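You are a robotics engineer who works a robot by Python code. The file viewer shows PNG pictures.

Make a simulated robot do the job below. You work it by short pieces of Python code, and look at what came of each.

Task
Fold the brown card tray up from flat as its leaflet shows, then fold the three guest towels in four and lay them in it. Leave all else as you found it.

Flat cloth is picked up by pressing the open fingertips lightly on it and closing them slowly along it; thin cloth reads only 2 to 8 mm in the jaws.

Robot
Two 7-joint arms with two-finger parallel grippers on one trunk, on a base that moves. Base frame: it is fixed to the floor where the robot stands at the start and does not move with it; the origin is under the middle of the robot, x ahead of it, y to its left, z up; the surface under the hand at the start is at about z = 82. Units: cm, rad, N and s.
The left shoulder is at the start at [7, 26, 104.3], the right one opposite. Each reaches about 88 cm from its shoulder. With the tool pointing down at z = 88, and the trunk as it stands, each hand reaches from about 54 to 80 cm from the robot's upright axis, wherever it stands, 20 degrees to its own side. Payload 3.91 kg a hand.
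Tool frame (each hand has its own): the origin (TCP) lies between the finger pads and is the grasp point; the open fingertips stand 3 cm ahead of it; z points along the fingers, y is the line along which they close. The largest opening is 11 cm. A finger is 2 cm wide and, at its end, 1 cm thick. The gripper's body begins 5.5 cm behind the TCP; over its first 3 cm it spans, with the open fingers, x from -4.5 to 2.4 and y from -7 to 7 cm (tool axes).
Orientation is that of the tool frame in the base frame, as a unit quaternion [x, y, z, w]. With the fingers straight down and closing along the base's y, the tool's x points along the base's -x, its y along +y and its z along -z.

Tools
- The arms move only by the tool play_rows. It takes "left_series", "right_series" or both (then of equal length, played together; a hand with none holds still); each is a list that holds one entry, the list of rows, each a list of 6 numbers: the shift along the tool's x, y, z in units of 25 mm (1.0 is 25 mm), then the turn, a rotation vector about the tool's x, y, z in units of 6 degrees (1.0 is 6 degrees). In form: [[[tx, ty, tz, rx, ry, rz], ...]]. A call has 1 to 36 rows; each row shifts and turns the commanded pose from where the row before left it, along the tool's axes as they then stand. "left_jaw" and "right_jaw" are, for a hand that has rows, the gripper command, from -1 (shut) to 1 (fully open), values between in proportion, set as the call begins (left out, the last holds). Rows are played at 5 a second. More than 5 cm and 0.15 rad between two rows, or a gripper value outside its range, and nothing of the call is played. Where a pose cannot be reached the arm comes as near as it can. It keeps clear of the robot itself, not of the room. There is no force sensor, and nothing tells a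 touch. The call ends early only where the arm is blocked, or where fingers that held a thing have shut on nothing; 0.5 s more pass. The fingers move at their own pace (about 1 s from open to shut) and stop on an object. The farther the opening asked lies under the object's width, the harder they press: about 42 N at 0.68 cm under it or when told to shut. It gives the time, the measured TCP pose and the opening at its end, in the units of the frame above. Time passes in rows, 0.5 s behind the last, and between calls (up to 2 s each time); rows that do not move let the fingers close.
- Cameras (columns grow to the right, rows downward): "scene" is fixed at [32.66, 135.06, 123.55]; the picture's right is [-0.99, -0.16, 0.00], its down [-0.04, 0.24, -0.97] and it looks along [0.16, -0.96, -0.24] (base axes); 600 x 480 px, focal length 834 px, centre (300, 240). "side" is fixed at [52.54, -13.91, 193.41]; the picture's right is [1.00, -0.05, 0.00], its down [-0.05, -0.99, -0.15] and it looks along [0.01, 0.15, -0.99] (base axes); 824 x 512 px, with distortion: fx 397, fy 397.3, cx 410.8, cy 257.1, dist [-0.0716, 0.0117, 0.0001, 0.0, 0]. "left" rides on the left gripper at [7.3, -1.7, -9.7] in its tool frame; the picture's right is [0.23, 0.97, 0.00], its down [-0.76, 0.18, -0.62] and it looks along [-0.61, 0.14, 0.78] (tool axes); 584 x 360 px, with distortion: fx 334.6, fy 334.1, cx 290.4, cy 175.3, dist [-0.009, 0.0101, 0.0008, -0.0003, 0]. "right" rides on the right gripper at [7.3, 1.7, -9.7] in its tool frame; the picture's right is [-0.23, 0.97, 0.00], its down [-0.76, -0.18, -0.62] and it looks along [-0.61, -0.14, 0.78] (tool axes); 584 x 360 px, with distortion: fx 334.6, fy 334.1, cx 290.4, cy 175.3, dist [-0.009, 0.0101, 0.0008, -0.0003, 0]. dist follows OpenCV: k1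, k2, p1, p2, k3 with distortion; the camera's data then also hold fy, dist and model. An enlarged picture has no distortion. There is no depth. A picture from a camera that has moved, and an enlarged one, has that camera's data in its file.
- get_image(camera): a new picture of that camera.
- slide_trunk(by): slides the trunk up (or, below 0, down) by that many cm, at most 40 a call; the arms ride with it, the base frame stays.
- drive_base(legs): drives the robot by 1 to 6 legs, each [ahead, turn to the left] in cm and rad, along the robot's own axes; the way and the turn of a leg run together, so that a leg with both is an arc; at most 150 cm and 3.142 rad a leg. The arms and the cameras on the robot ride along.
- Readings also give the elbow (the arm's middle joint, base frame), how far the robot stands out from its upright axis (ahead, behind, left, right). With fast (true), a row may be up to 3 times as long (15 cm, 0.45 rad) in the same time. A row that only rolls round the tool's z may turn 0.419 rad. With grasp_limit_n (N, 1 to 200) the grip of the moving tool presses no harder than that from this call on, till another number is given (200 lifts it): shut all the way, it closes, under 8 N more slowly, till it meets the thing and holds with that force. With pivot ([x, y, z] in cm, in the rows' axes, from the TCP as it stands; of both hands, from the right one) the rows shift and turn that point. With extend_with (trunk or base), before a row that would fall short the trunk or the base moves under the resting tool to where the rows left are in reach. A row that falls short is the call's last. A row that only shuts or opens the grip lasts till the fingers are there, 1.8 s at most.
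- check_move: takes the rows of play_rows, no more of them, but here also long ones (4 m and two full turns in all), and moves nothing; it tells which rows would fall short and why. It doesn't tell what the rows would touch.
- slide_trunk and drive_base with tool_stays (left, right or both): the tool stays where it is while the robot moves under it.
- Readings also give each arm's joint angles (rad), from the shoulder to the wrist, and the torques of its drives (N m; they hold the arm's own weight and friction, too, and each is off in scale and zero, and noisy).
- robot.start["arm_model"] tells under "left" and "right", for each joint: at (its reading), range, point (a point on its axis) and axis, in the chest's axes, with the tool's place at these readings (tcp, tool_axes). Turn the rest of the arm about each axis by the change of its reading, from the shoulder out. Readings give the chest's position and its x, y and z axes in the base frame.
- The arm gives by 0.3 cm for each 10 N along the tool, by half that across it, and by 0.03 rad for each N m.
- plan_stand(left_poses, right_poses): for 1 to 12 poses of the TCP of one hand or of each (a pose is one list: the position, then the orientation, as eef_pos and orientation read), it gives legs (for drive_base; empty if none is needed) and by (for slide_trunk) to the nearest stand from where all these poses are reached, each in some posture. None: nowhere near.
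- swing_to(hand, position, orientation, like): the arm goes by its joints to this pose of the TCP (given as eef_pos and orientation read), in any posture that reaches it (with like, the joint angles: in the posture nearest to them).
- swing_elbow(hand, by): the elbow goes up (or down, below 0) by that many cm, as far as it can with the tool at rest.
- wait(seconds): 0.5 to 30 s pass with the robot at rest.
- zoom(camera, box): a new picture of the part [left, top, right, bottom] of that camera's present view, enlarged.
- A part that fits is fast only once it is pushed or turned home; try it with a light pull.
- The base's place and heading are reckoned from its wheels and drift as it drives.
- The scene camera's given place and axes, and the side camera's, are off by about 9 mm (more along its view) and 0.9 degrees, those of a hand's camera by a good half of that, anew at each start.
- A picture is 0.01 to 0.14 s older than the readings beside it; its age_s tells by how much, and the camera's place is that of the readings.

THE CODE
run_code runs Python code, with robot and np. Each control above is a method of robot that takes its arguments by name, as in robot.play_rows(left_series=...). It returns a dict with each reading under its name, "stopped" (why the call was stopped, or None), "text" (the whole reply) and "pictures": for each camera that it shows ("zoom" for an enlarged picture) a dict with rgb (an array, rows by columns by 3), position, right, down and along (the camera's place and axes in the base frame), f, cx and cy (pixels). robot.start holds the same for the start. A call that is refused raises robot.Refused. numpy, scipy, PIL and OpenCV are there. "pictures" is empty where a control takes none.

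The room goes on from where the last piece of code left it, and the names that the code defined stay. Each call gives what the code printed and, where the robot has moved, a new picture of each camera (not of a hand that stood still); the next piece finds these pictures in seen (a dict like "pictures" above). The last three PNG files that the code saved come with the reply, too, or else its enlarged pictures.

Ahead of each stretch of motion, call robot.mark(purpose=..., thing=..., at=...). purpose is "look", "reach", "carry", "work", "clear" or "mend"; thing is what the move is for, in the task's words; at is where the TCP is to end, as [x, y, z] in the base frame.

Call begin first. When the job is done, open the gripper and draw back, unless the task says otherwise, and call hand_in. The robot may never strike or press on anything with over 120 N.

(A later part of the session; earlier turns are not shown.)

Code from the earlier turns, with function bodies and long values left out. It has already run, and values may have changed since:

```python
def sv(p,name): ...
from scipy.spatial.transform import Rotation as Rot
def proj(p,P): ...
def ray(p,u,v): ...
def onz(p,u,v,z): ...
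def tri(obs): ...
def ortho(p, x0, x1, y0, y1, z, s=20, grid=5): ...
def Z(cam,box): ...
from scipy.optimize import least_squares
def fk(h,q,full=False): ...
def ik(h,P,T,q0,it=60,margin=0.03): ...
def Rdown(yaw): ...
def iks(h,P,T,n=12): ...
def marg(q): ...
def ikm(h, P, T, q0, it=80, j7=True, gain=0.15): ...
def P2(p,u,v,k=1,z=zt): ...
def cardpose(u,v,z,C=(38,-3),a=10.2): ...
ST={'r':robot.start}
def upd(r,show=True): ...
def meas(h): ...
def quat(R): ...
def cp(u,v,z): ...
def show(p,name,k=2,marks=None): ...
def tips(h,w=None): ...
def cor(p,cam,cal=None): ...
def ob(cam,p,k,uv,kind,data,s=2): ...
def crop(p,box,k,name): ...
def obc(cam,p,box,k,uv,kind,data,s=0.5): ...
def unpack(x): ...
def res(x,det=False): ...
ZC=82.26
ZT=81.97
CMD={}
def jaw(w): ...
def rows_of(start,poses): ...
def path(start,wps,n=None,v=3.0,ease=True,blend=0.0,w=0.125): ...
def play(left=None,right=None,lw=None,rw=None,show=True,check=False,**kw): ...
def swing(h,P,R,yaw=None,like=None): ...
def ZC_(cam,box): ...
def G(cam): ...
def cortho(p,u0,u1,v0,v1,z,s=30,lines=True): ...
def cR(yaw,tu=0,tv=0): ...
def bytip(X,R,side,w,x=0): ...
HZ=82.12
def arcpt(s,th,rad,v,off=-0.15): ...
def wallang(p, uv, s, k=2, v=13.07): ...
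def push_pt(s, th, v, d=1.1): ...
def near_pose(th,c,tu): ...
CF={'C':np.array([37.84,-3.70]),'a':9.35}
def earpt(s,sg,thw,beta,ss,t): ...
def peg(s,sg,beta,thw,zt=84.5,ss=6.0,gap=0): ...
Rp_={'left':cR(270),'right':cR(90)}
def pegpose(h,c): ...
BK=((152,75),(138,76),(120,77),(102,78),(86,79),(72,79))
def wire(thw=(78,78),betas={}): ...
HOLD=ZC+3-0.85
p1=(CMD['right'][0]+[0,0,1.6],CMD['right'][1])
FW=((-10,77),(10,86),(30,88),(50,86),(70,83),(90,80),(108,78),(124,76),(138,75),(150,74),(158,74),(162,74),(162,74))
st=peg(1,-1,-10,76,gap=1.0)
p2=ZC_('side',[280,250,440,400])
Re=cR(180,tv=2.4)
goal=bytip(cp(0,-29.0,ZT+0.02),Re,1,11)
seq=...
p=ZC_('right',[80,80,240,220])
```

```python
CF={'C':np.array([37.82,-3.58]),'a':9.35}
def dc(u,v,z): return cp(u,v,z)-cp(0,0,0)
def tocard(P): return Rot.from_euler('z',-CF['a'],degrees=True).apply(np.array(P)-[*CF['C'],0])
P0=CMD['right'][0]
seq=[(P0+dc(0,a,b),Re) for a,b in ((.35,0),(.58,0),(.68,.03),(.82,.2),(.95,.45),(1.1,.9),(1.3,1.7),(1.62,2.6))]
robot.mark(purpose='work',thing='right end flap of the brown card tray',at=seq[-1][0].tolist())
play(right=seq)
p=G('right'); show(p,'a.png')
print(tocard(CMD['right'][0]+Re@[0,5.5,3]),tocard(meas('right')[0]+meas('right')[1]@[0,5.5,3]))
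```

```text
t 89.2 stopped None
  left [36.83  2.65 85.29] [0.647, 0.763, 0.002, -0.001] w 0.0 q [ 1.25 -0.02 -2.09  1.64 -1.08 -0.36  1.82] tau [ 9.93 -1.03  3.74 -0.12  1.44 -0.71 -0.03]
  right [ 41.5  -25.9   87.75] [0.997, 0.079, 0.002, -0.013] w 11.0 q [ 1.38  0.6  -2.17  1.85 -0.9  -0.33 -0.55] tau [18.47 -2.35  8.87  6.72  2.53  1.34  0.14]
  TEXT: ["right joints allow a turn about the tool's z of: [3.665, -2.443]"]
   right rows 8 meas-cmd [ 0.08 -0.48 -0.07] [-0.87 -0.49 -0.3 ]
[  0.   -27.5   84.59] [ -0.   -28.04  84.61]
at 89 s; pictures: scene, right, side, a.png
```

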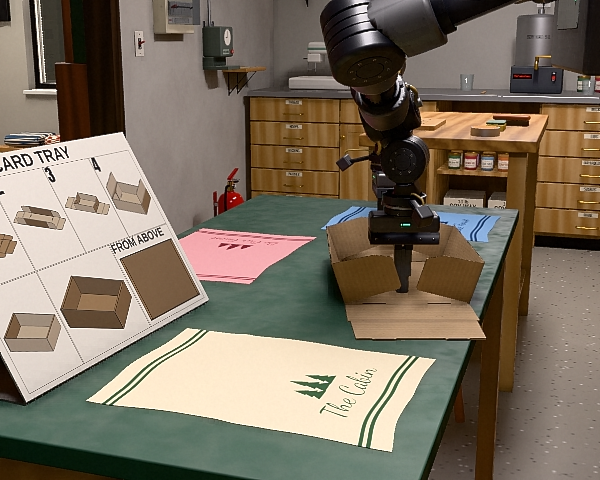

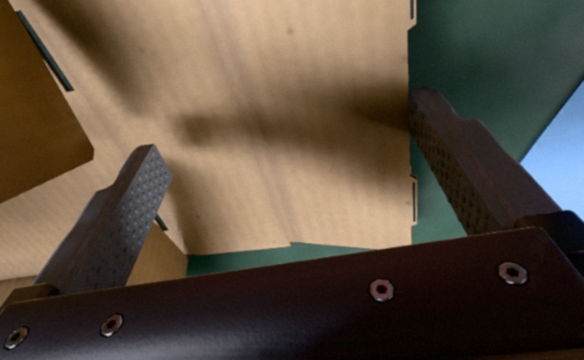

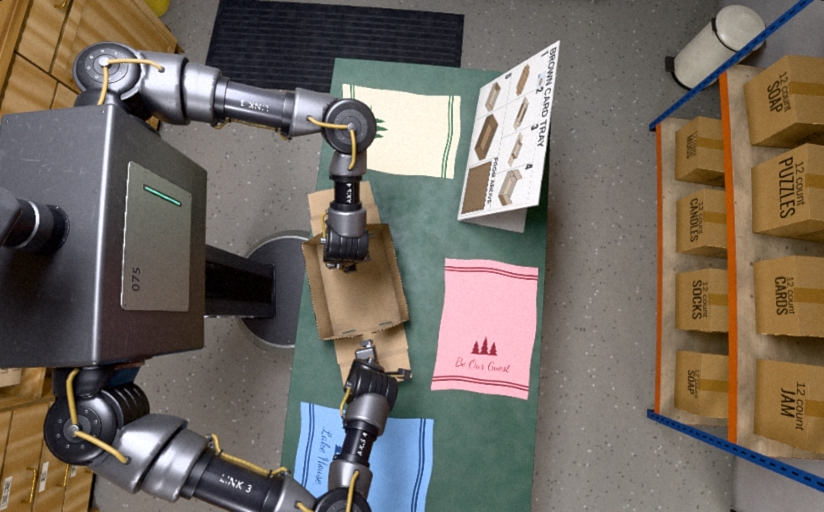

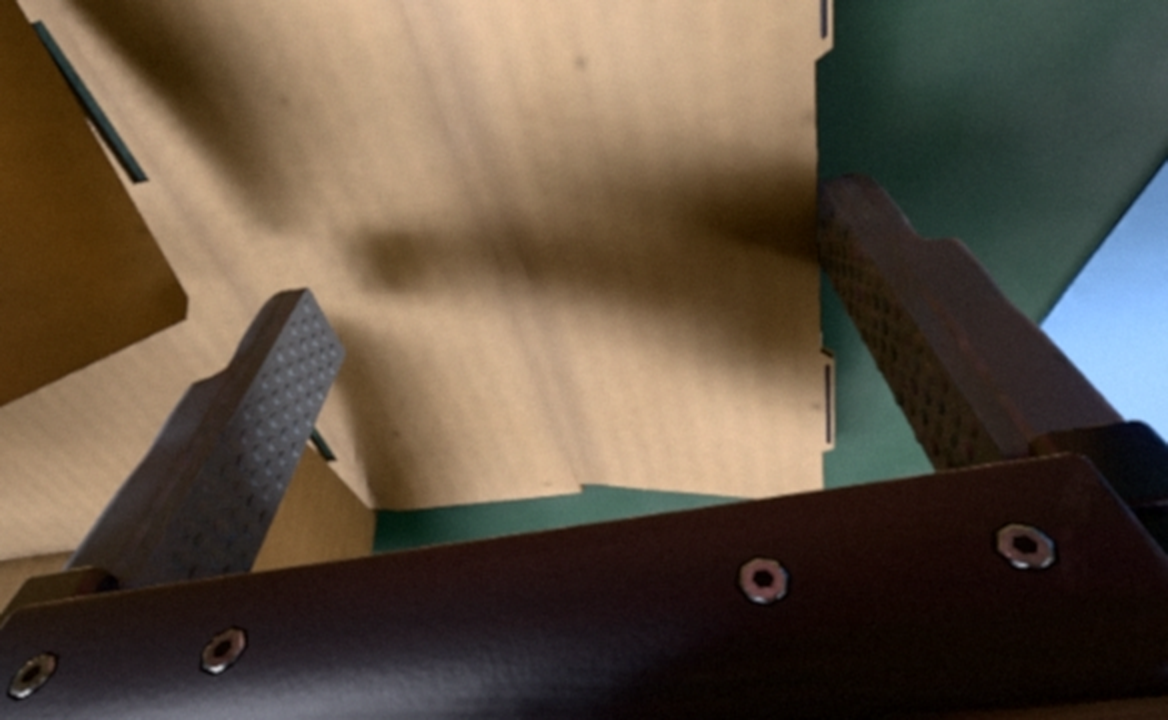

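```python
VB,L1,RR,L2=13.3,7.3,0.65,7.2
def e2(d): return np.array([np.cos(np.radians(d)),np.sin(np.radians(d))])
def az(sg,a,z,u=0): return cp(u,sg*(VB+a),HZ+z)   # a: outward from the end wall's foot crease, z: above it
def tip1(psi,c): return np.array([L1,0])+RR*e2(.3*psi)+(L2-c)*e2(psi)-0.1*e2(psi+90)
seq=[bytip(az(-1,*tip1(ps,c)),Re,1,11) for ps,c in ((27,.5),(36,.5),(47,.48),(59,.46),(71,.45),(83,.45),(95,.45),(106,.47),(114,.5),(117,.5))]
robot.mark(purpose='work',thing='right end flap of the brown card tray',at=seq[-1][0].tolist())
play(right=seq)
p=G('right'); show(p,'a.png')
```

```text
t 91.5 stopped None
  left [36.83  2.66 85.29] [0.647, 0.763, 0.001, 0.001] w 0.0 q [ 1.25 -0.02 -2.09  1.64 -1.08 -0.36  1.82] tau [ 9.4  -0.47  2.47 -0.09  0.92 -0.42 -0.1 ]
  right [ 39.88 -16.18  91.9 ] [0.997, 0.081, 0.0, -0.017] w 11.0 q [ 1.43  0.38 -2.1   1.96 -1.03 -0.33 -0.21] tau [18.8   2.17  6.15  3.71  0.46 -0.49 -0.08]
  TEXT: ["right joints allow a turn about the tool's z of: [3.316, -2.793]"]
   right rows 10 meas-cmd [-0.02  0.04  0.16] [-0.43 -0.23 -0.06]
at 92 s; pictures: scene, right, side, a.png
```

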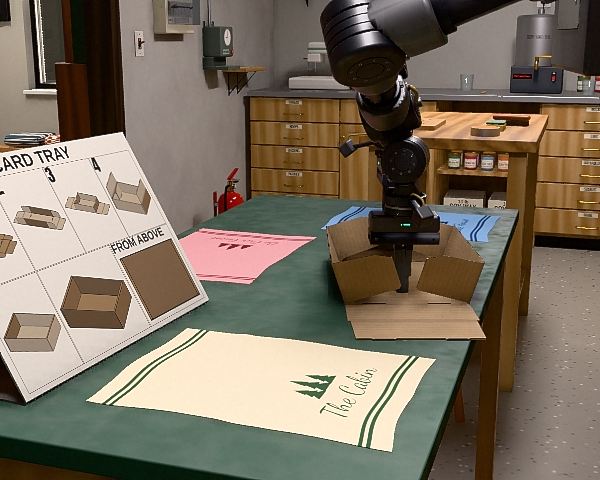

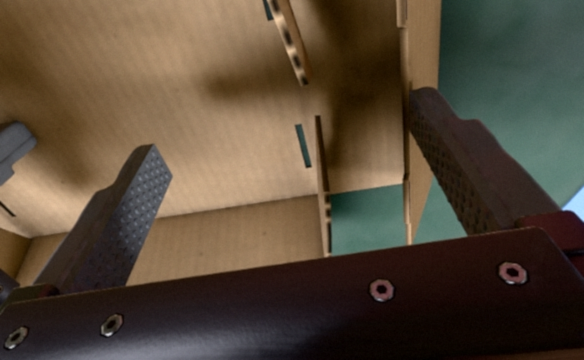

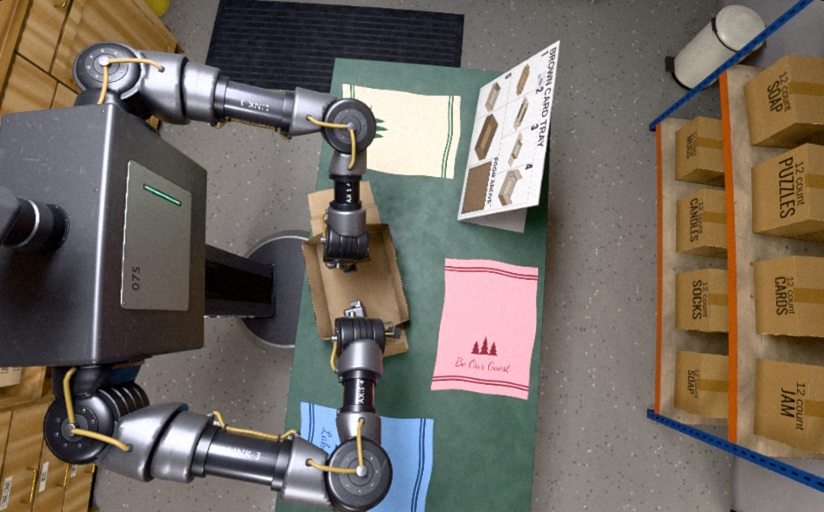

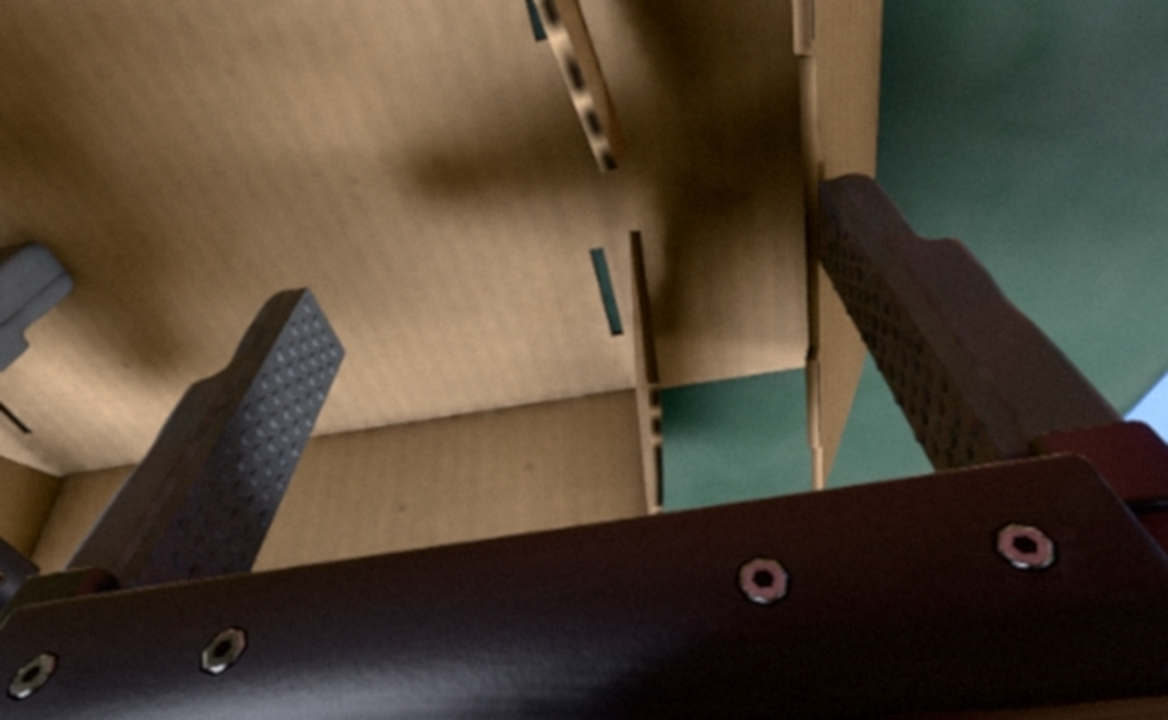

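```python
robot.mark(purpose='reach',thing='right end flap of the brown card tray',at=az(-1,18,10).tolist())
seq=[bytip(az(-1,*tip1(ps,c)),Re,1,11) for ps,c in ((110,.45),(96,.38),(80,.25),(66,.0),(56,-1.0))]
play(right=seq,show=False)
def lead(sg,a,z,tilt,w,corner='back'):
    """pose by the box-side finger's lower corner (its back or its pad); fingers lean toward the box by tilt"""
    R=cR(180,tv=-sg*tilt); side=sg   # tool +y is -v, so the box-side finger is at +y on the left end, -y on the right end
    return (az(sg,a,z)-R@np.array([0,side*(w/2+(1.0 if corner=='back' else 0)),3]),R)
W_=4.0
g=lead(-1,15.3,7.6,8,W_)
seq=path(CMD['right'],[(CMD['right'][0]+dc(0,-2.5,1.0),Re),g],v=2.4,blend=1)
for P,R in seq: print(tocard(P))
play(right=seq,rw=W_)
def prof(phi,r1,r2,sg,us=(-9.07,-3.5,3.5,9.07)):
    h1=L1*e2(phi);h2=h1+RR*e2(phi+r1);t=h2+L2*e2(phi+r1+r2)
    return [az(sg,*q,u) for q in (h1,t) for u in us]
p=G('right'); show(p,'a.png',marks=sum([prof(0,.3*r,.7*r,-1,(-9.07,-3.5)) for r in (20,30,40,50,60)],[]))
p2=ZC_('side',[300,290,440,410]); show(p2,'b.png',marks=sum([prof(0,.3*r,.7*r,-1,(-9.07,9.07)) for r in (20,30,40,50,60)],[]))
```

```text
right rows 5 meas-cmd [-0.    0.05  0.01] [ 0.15 -0.19  0.17]
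[ -0.   -21.05  92.49]
[ -0.   -22.57  93.05]
[  0.   -24.35  93.13]
[  0.   -26.17  92.93]
[ -0.   -27.99  92.72]
[  0.   -29.81  92.52]
[  0.   -31.42  92.34]
[  0.   -31.99  92.27]
t 95.1 stopped None
  left [36.83  2.66 85.29] [0.647, 0.763, 0.001, 0.0] w 0.0 q [ 1.25 -0.02 -2.09  1.64 -1.08 -0.36  1.82] tau [ 9.17 -0.78  3.   -0.32  0.79 -0.54  0.  ]
  right [ 43.06 -35.05  92.31] [0.994, 0.083, -0.004, -0.068] w 4.0 q [ 1.46  0.9  -2.11  1.84 -0.88 -0.12 -0.86] tau [17.99  2.21  6.24  3.65  0.14 -0.09  0.09]
  TEXT: ["right joints allow a turn about the tool's z of: [3.84, -2.094]"]
   right rows 8 meas-cmd [0.04 0.09 0.04] [-0.15 -0.22  0.18]
at 95 s; pictures: scene, right, side, a.png, b.png
```

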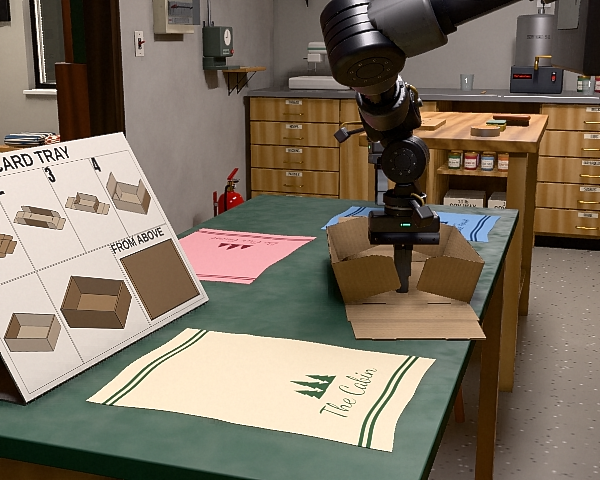

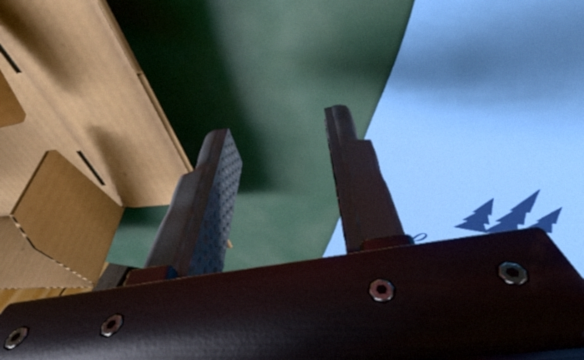

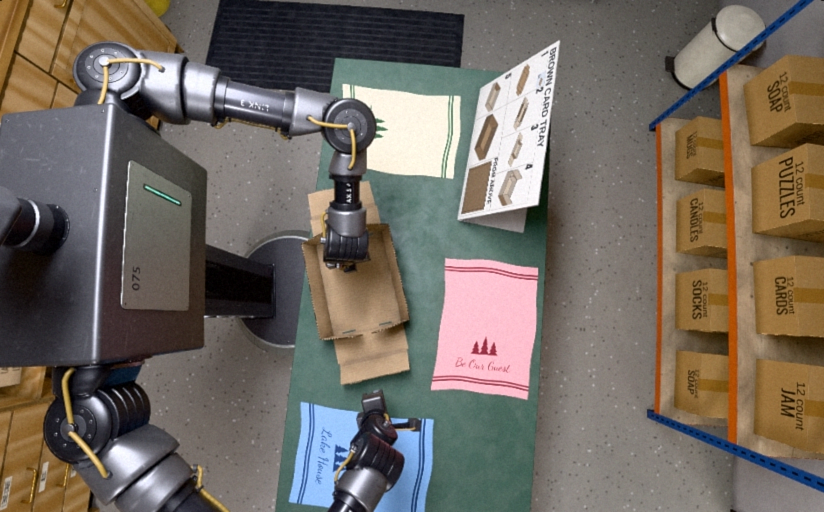

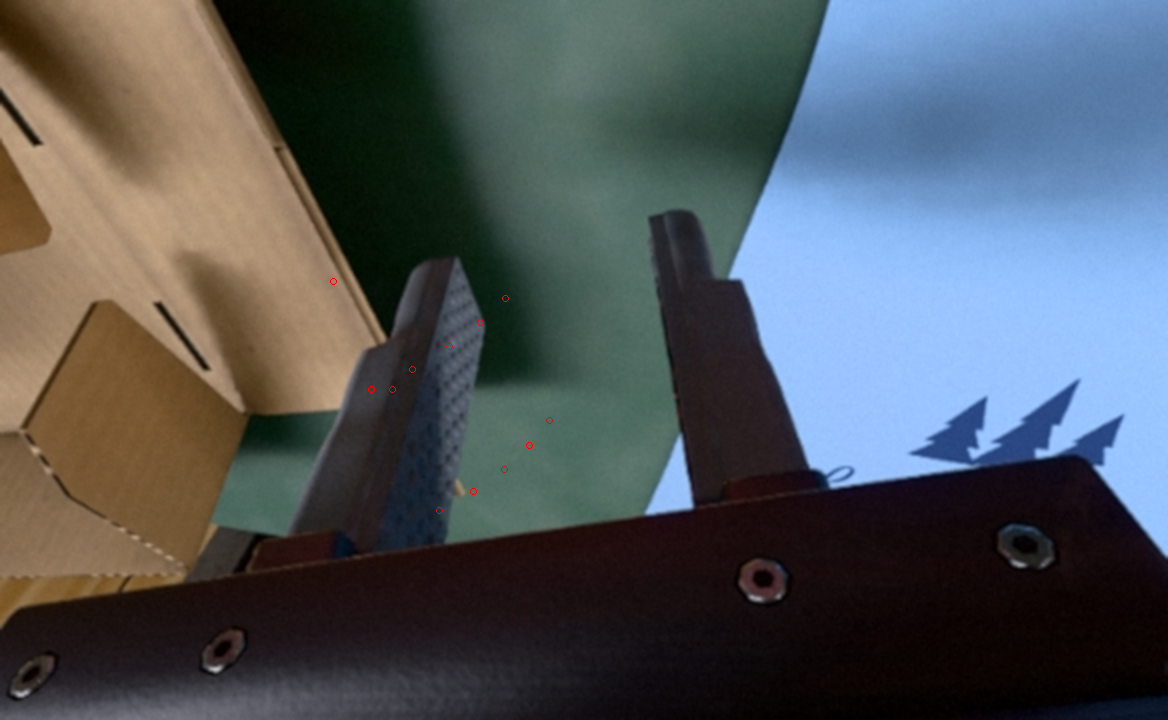

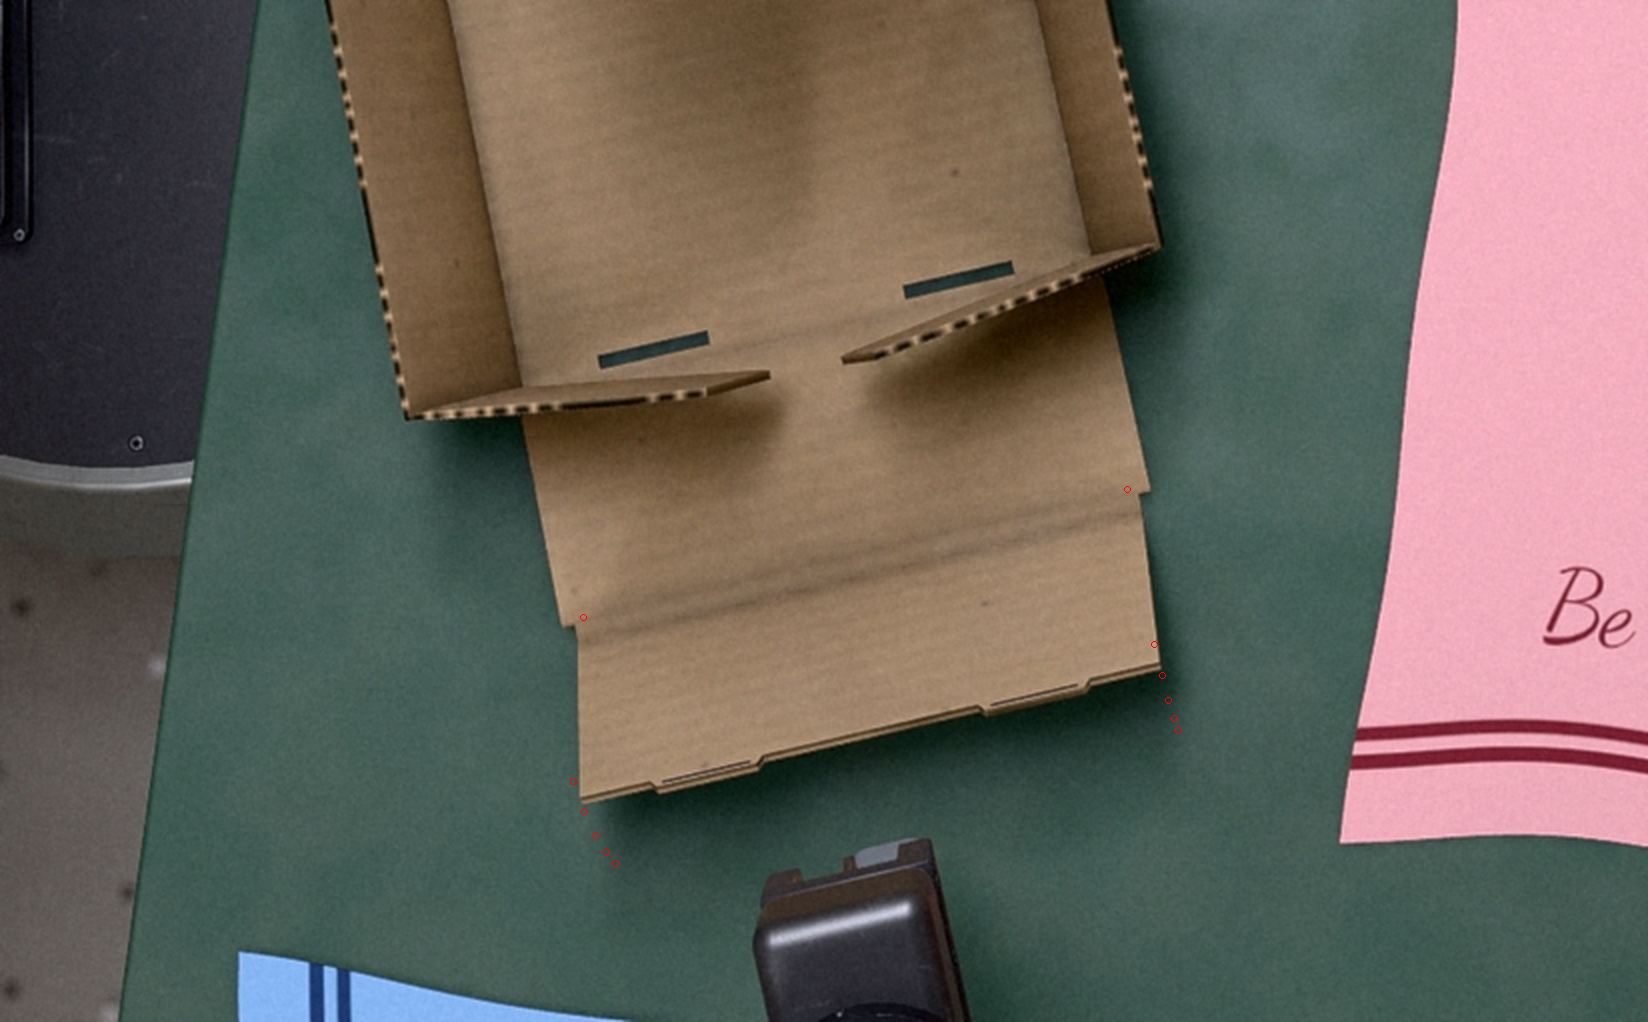

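```python
def Pm(phi,rho,d): return L1*e2(phi)+RR*e2(phi+.4*rho)+d*e2(phi+rho)-.15*e2(phi+rho+90)
T_=15
seq=[lead(-1,14.7,7.2,11,W_),lead(-1,13.7,5.6,14,W_),lead(-1,12.9,3.8,15,W_),lead(-1,12.2,2.9,15,W_)]
seq+=[lead(-1,a,z,T_,W_) for a,z in ((11.2,2.95),(10.1,3.2),(9.0,3.55))]
seq+=[lead(-1,*Pm(f,r,2.4),T_,W_) for f,r in ((10,75),(20,78),(31,80),(42,82),(48,83))]
robot.mark(purpose='work',thing='right end wall of the brown card tray',at=seq[-1][0].tolist())
play(right=seq)
def onu(p,uv,u,sg,k=2):
    d=ray(p,(uv[0]+.5)/k-.5,(uv[1]+.5)/k-.5); o=tocard(p['position']); d=Rot.from_euler('z',-CF['a'],degrees=True).apply(d)
    X=o+d*(u-o[0])/d[0]; return np.array([sg*X[1]-VB,X[2]-HZ])
p=G('right'); show(p,'a.png',marks=prof(48,33,50,-1))
p2=ZC_('side',[300,290,440,410]); show(p2,'b.png',marks=prof(48,33,50,-1))
```

```text
t 97.8 stopped None
  left [36.83  2.66 85.29] [0.647, 0.763, 0.001, 0.0] w 0.0 q [ 1.25 -0.02 -2.09  1.64 -1.08 -0.36  1.82] tau [ 9.5  -0.73  2.86 -0.19  0.94 -0.55  0.  ]
  right [ 41.16 -23.81  92.23] [0.988, 0.081, -0.008, -0.13] w 4.0 q [ 1.39  0.75 -2.04  1.94 -0.83 -0.18 -0.66] tau [17.63  1.61  7.11  5.27  0.92  0.46  0.05]
  TEXT: ["right joints allow a turn about the tool's z of: [3.665, -2.443]"]
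   right rows 12 meas-cmd [ 0.01 -0.01  0.01] [ 0.02 -0.3  -0.02]
at 98 s; pictures: scene, right, side, a.png, b.png
```

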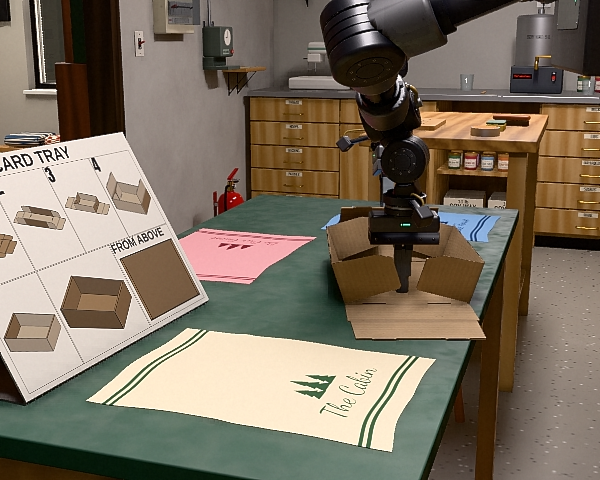

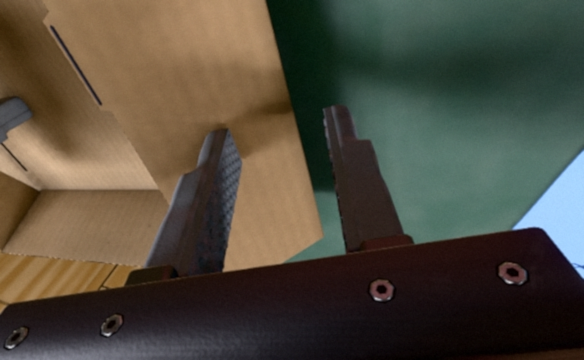

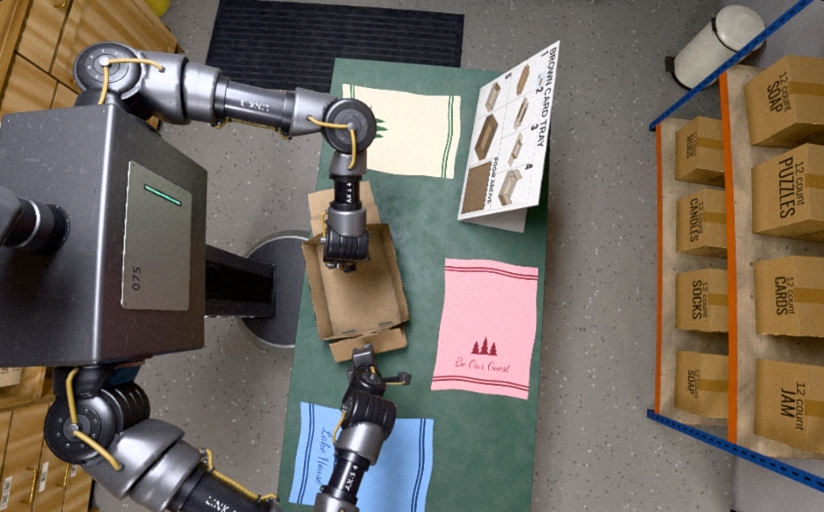

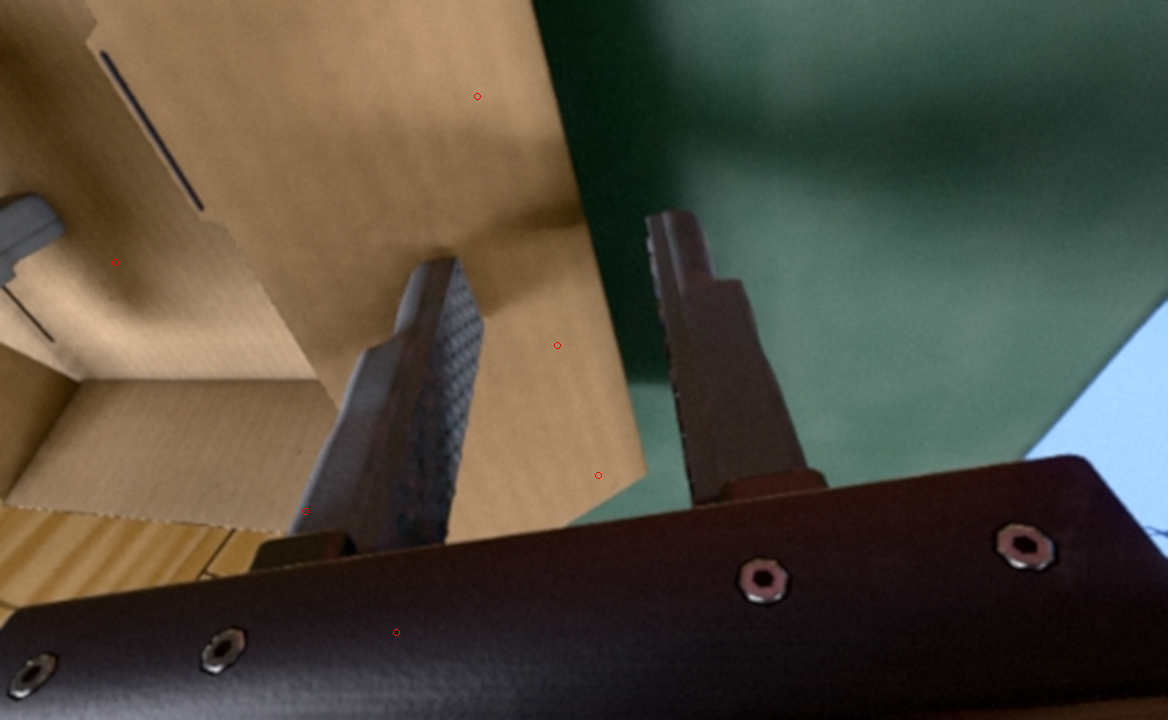

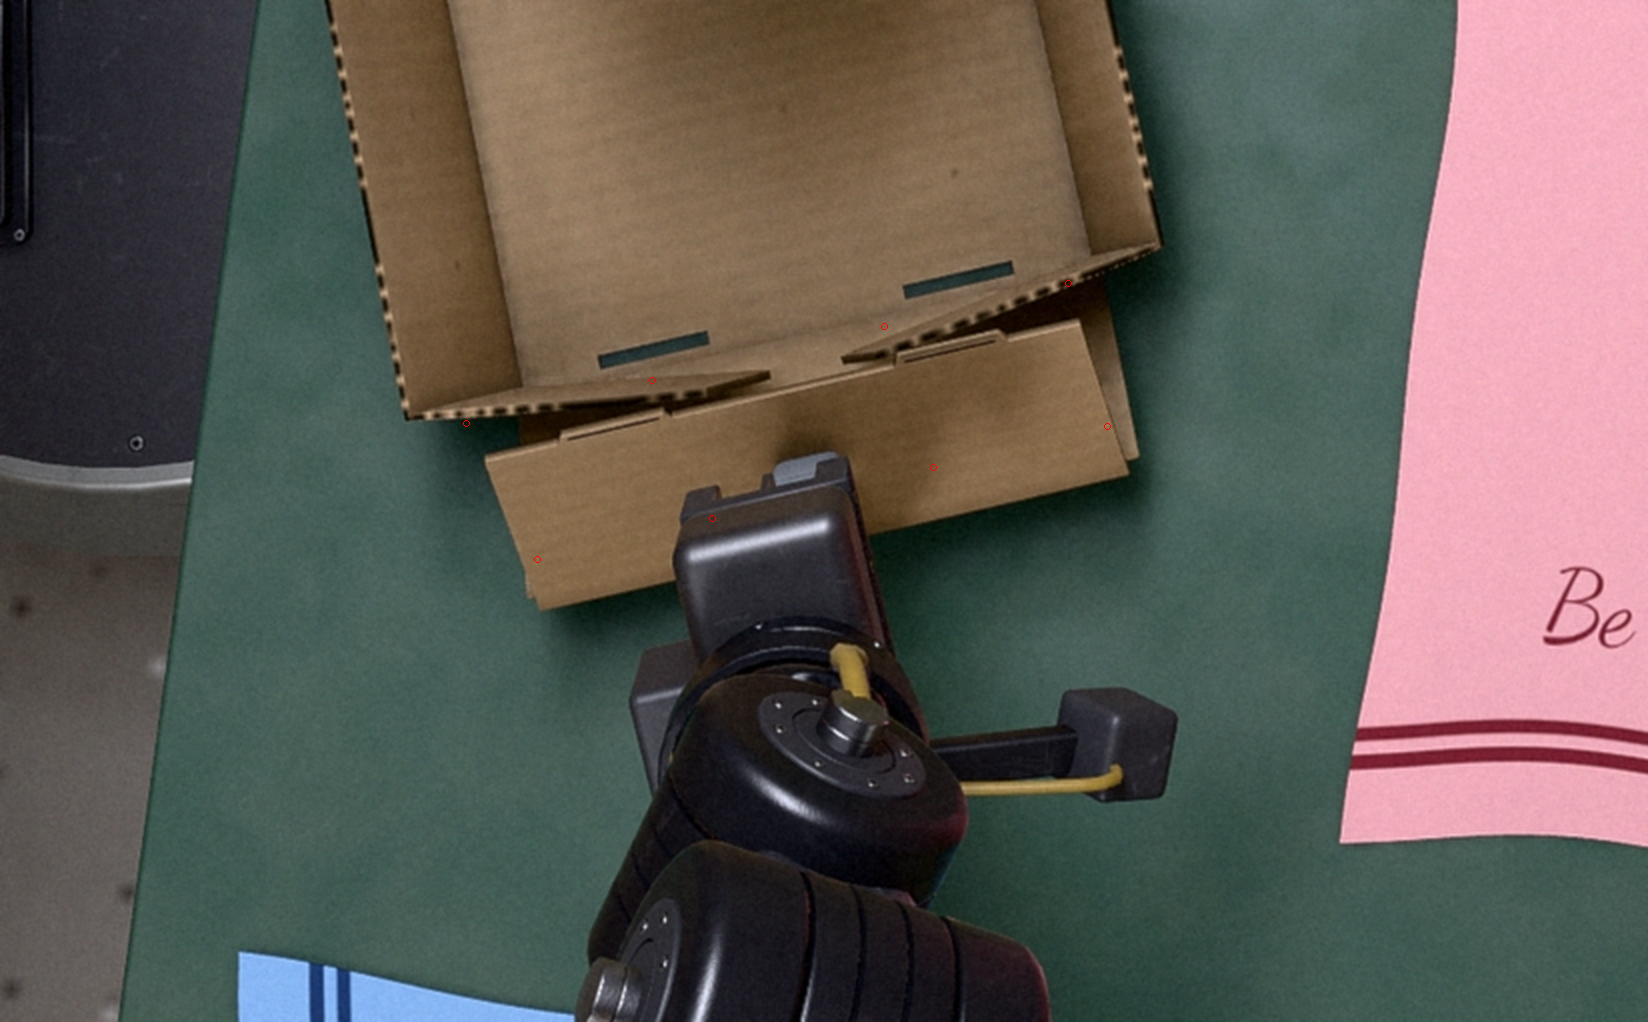

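```python
def fpt(x,name,u,sg):
    phi,r1,r2=x; h1=L1*e2(phi);h2=h1+RR*e2(phi+r1);ps=phi+r1+r2;o=-.15*e2(ps+90)
    q={'h1':h1-.15*e2(phi+90),'h2':h2+o,'tip':h2+L2*e2(ps)+o,'tab':h2+(L2+.3)*e2(ps)+o}[name]; return az(sg,*q,u)
def fitflap(obs,sg,x0=(50,40,50)):
    f=lambda x:np.r_[np.concatenate([((proj(p,fpt(x,n,u,sg))+.5)*2-.5-uv) for p,uv,n,u in obs])/4,(x[1]-x[2])/30]
    s=least_squares(f,x0); x=s.x; print('phi,r1,r2',x,'rho',x[1]+x[2],'psi',x.sum(),'res',np.abs(s.fun).max()*4)
    print(' h2',L1*e2(x[0])+RR*e2(x[0]+x[1])); return x
x=fitflap([(p2,(486,459),'tip',-9.07),(p2,(1079,323),'tip',9.07),(p2,(539,609),'h2',-9.07),(p2,(1128,475),'h2',9.07),(p2,(1138,458),'h1',9.8),(p,(647,474),'h2',-9.07),(p,(86,42),'tab',6.6),(p,(203,222),'tab',3.7)],-1)
def corners(h,sg):
    P,R=meas(h);w=ST['r'][h+'_width']
    for n,y in (('lead back',sg*(w/2+1)),('lead pad',sg*w/2),('trail pad',-sg*w/2)):
        X=tocard(P+R@[0,y,3]); print(n,np.array([sg*X[1]-VB,X[2]-HZ]),end='; ')
    print()
corners('right',-1)
```

```text
phi,r1,r2 [34.93 28.58 69.09] rho 97.67704153936941 psi 132.60586881770388 res 10.91821014317668
 h2 [6.27 4.76]
lead back [3.53 7.99]; lead pad [4.5  7.73]; trail pad [8.36 6.7 ];
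at 98 s; pictures: none, as the robot has not moved
```

```python
def trail(sg,a,z,tilt,w):
    R=cR(180,tv=-sg*tilt); return (az(sg,a,z)-R@np.array([0,-sg*w/2,3]),R)
def onwall(phi,rad): return rad*e2(phi)-.15*e2(phi+90)
W_=5.0
seq=[lead(-1,3.53,7.99,t,W_) for t in (19,26,34,42)]
b=np.array([3.53,7.99])+e2(-43)
seq+=[lead(-1,*b,t,W_,'pad') for t in (50,57)]
full=seq+[trail(-1,*onwall(f,r),t,W_) for f,r,t in ((35,6.5,58),(60,6,55),(90,5.8,48),(90,5.8,20),(90,5.8,0),(90,1,0))]
play(right=full,check=True)
robot.mark(purpose='work',thing='right end wall of the brown card tray',at=seq[-1][0].tolist())
play(right=seq,rw=W_)
corners('right',-1)
p=G('right'); show(p,'a.png',marks=prof(35,29,69,-1))
p2=ZC_('side',[300,290,440,410]); show(p2,'b.png',marks=prof(35,29,69,-1))
```

```text
every row is in reach
t 99.4 stopped None
  left [36.83  2.65 85.29] [0.647, 0.763, 0.001, 0.0] w 0.0 q [ 1.25 -0.02 -2.09  1.64 -1.08 -0.36  1.82] tau [ 8.99 -0.97  2.98 -0.52  1.12 -0.61 -0.12]
  right [ 41.38 -24.77  89.03] [0.875, 0.07, -0.038, -0.477] w 4.99 q [ 1.06  0.9  -1.92  1.51 -0.38  0.65 -1.08] tau [16.05  5.39  5.81  5.26  0.65  0.96 -0.01]
  TEXT: ["right joints allow a turn about the tool's z of: [4.538, -2.094]"]
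   right rows 6 meas-cmd [ 0.08 -0.04  0.06] [ 0.19  0.02 -0.21]
lead back [3.77 8.22]; lead pad [4.31 7.38]; trail pad [7.02 3.19];
at 99 s; pictures: scene, right, side, a.png, b.png
```

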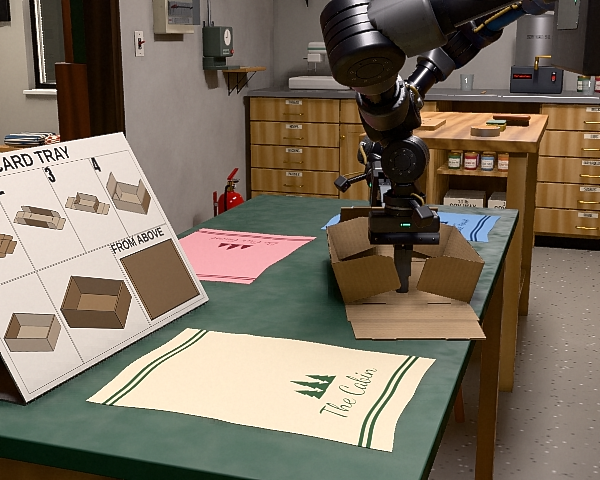

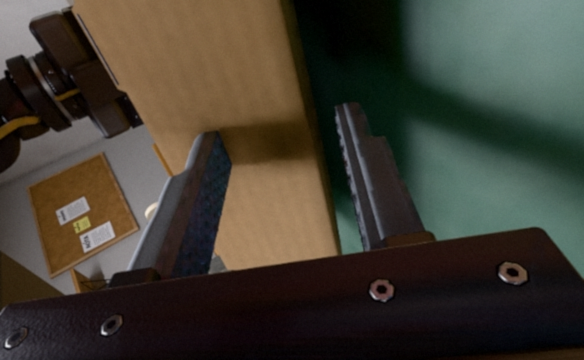

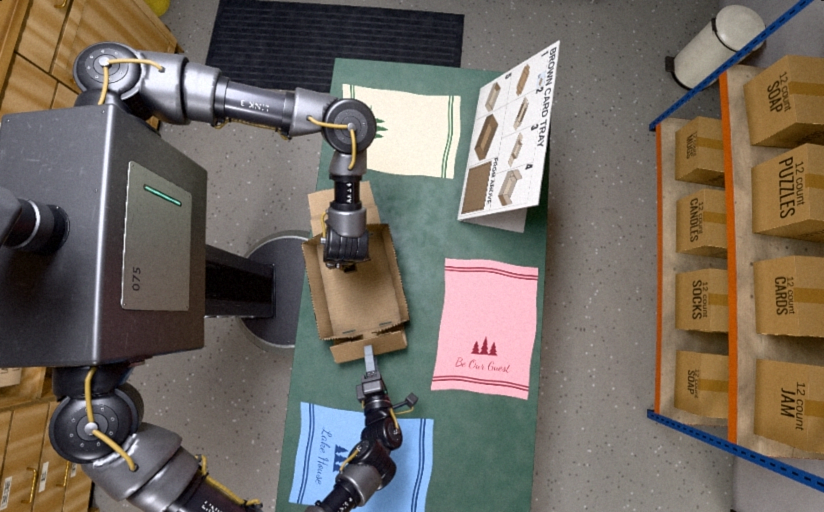

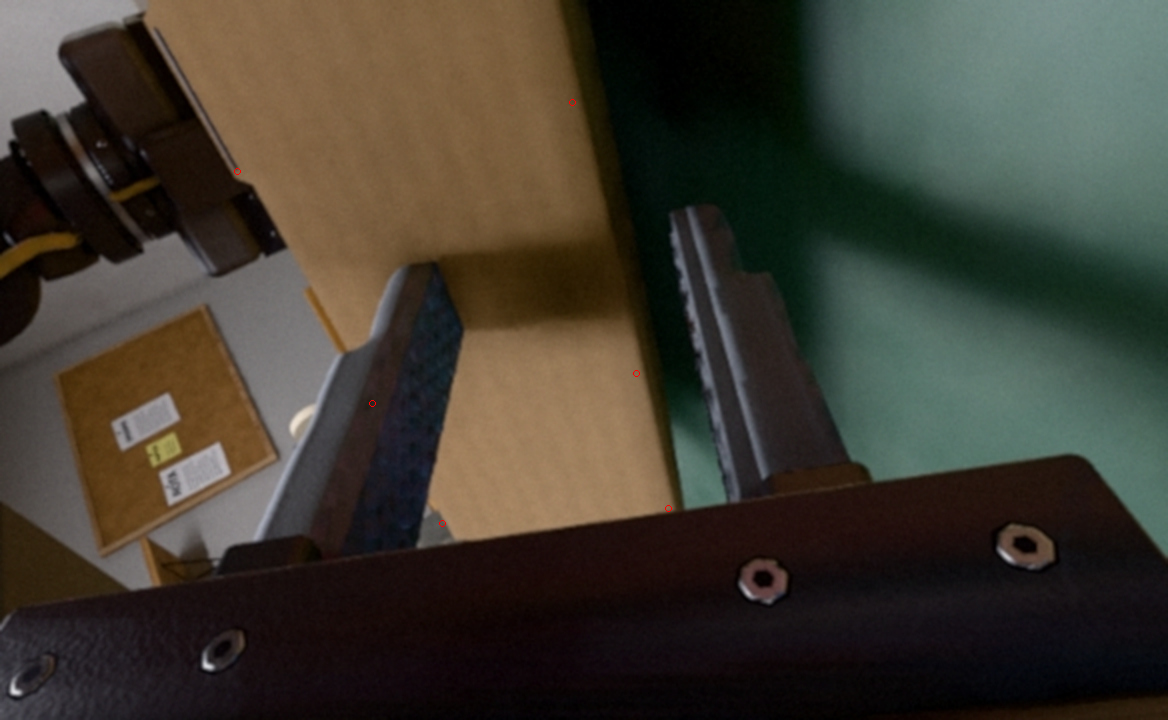

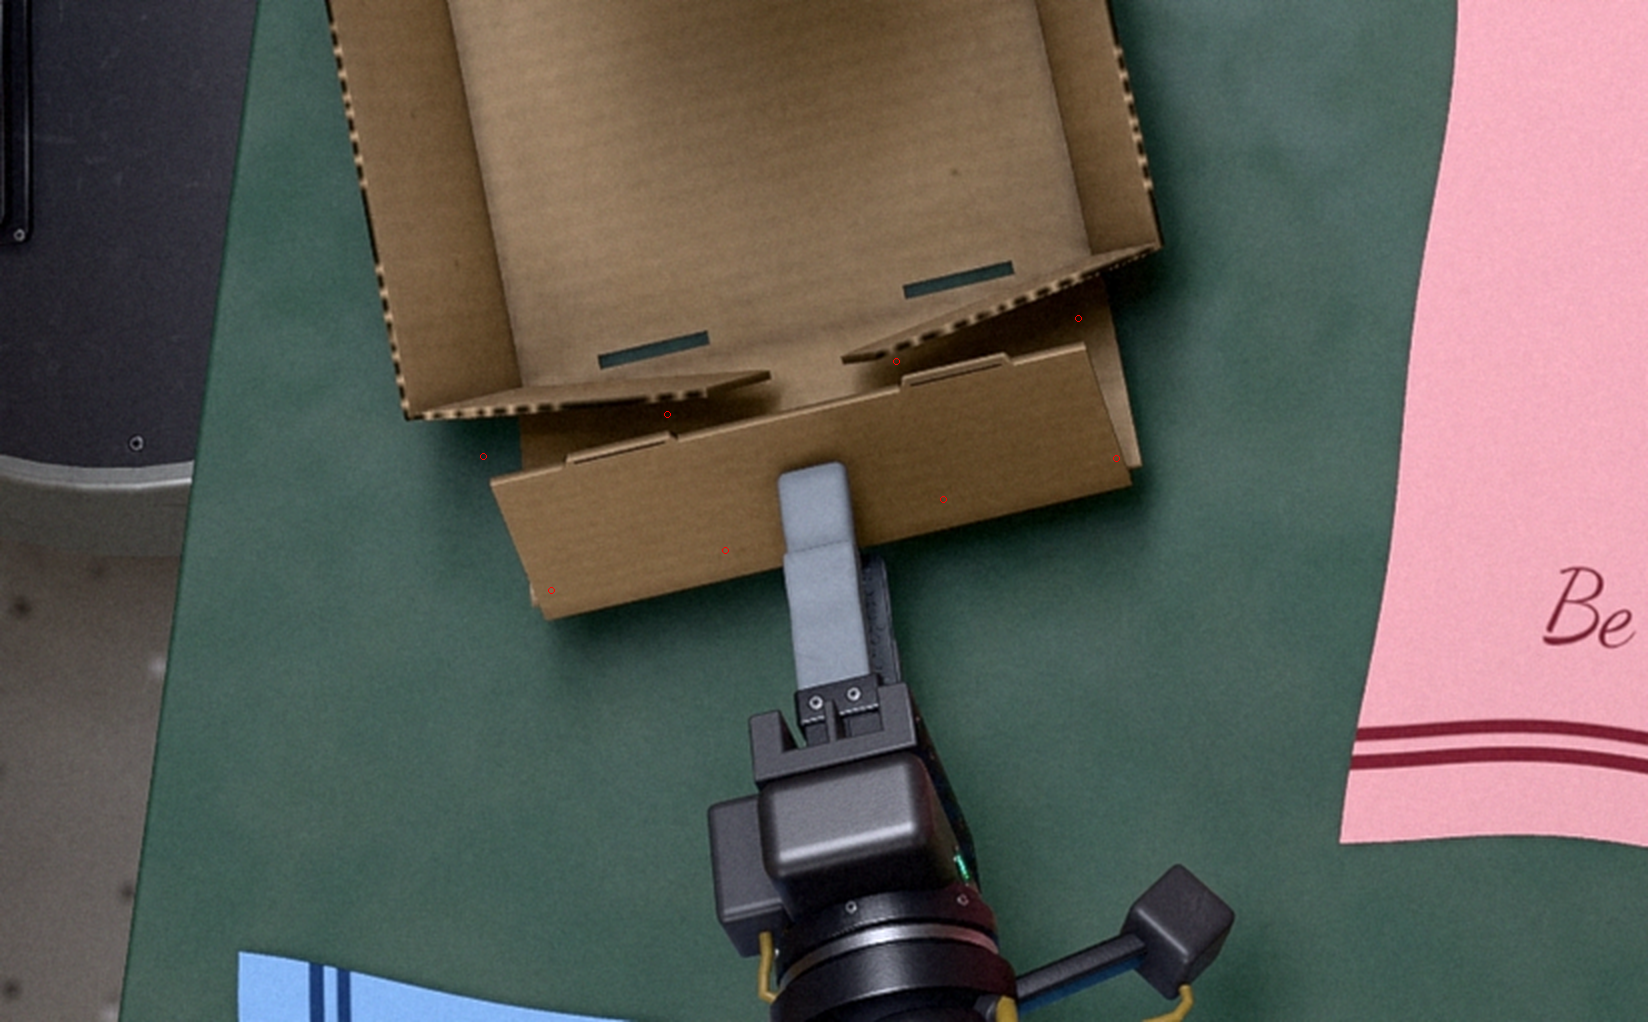

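```python
seq=[trail(-1,6.3,3.0,57,W_)]+[trail(-1,*onwall(f,r),t,W_) for f,r,t in ((31,6.5,57),(39,6.35,57),(49,6.2,56),(60,6.05,55),(71,5.9,53),(81,5.8,51),(88,5.8,49),(91,5.8,48))]
robot.mark(purpose='work',thing='right end wall of the brown card tray',at=seq[-1][0].tolist())
play(right=seq)
corners('right',-1)
p=G('right'); show(p,'a.png',marks=prof(90,20,41,-1))
p2=ZC_('side',[300,270,440,390]); show(p2,'b.png',marks=prof(90,20,41,-1))
p3=ZC_('scene',[310,185,500,320]); show(p3,'c.png')
```

```text
t 101.5 stopped None
  left [36.84  2.65 85.29] [0.647, 0.763, 0.001, 0.0] w 0.0 q [ 1.25 -0.02 -2.09  1.64 -1.08 -0.36  1.82] tau [ 9.64 -0.63  2.96  0.01  1.02 -0.56 -0.04]
  right [ 40.13 -17.34  91.85] [0.91, 0.075, -0.031, -0.407] w 5.02 q [ 1.14  0.84 -1.92  1.79 -0.44  0.26 -0.91] tau [15.48  3.77  6.97  5.8   1.27  0.98  0.01]
  TEXT: ["right joints allow a turn about the tool's z of: [4.014, -2.269]"]
   right rows 9 meas-cmd [ 0.05 -0.04  0.06] [ 0.21 -0.23 -0.05]
lead back [-3.92 10.34]; lead pad [-3.26  9.6 ]; trail pad [0.09 5.86];
at 102 s; pictures: scene, right, side, a.png, b.png, c.png
```

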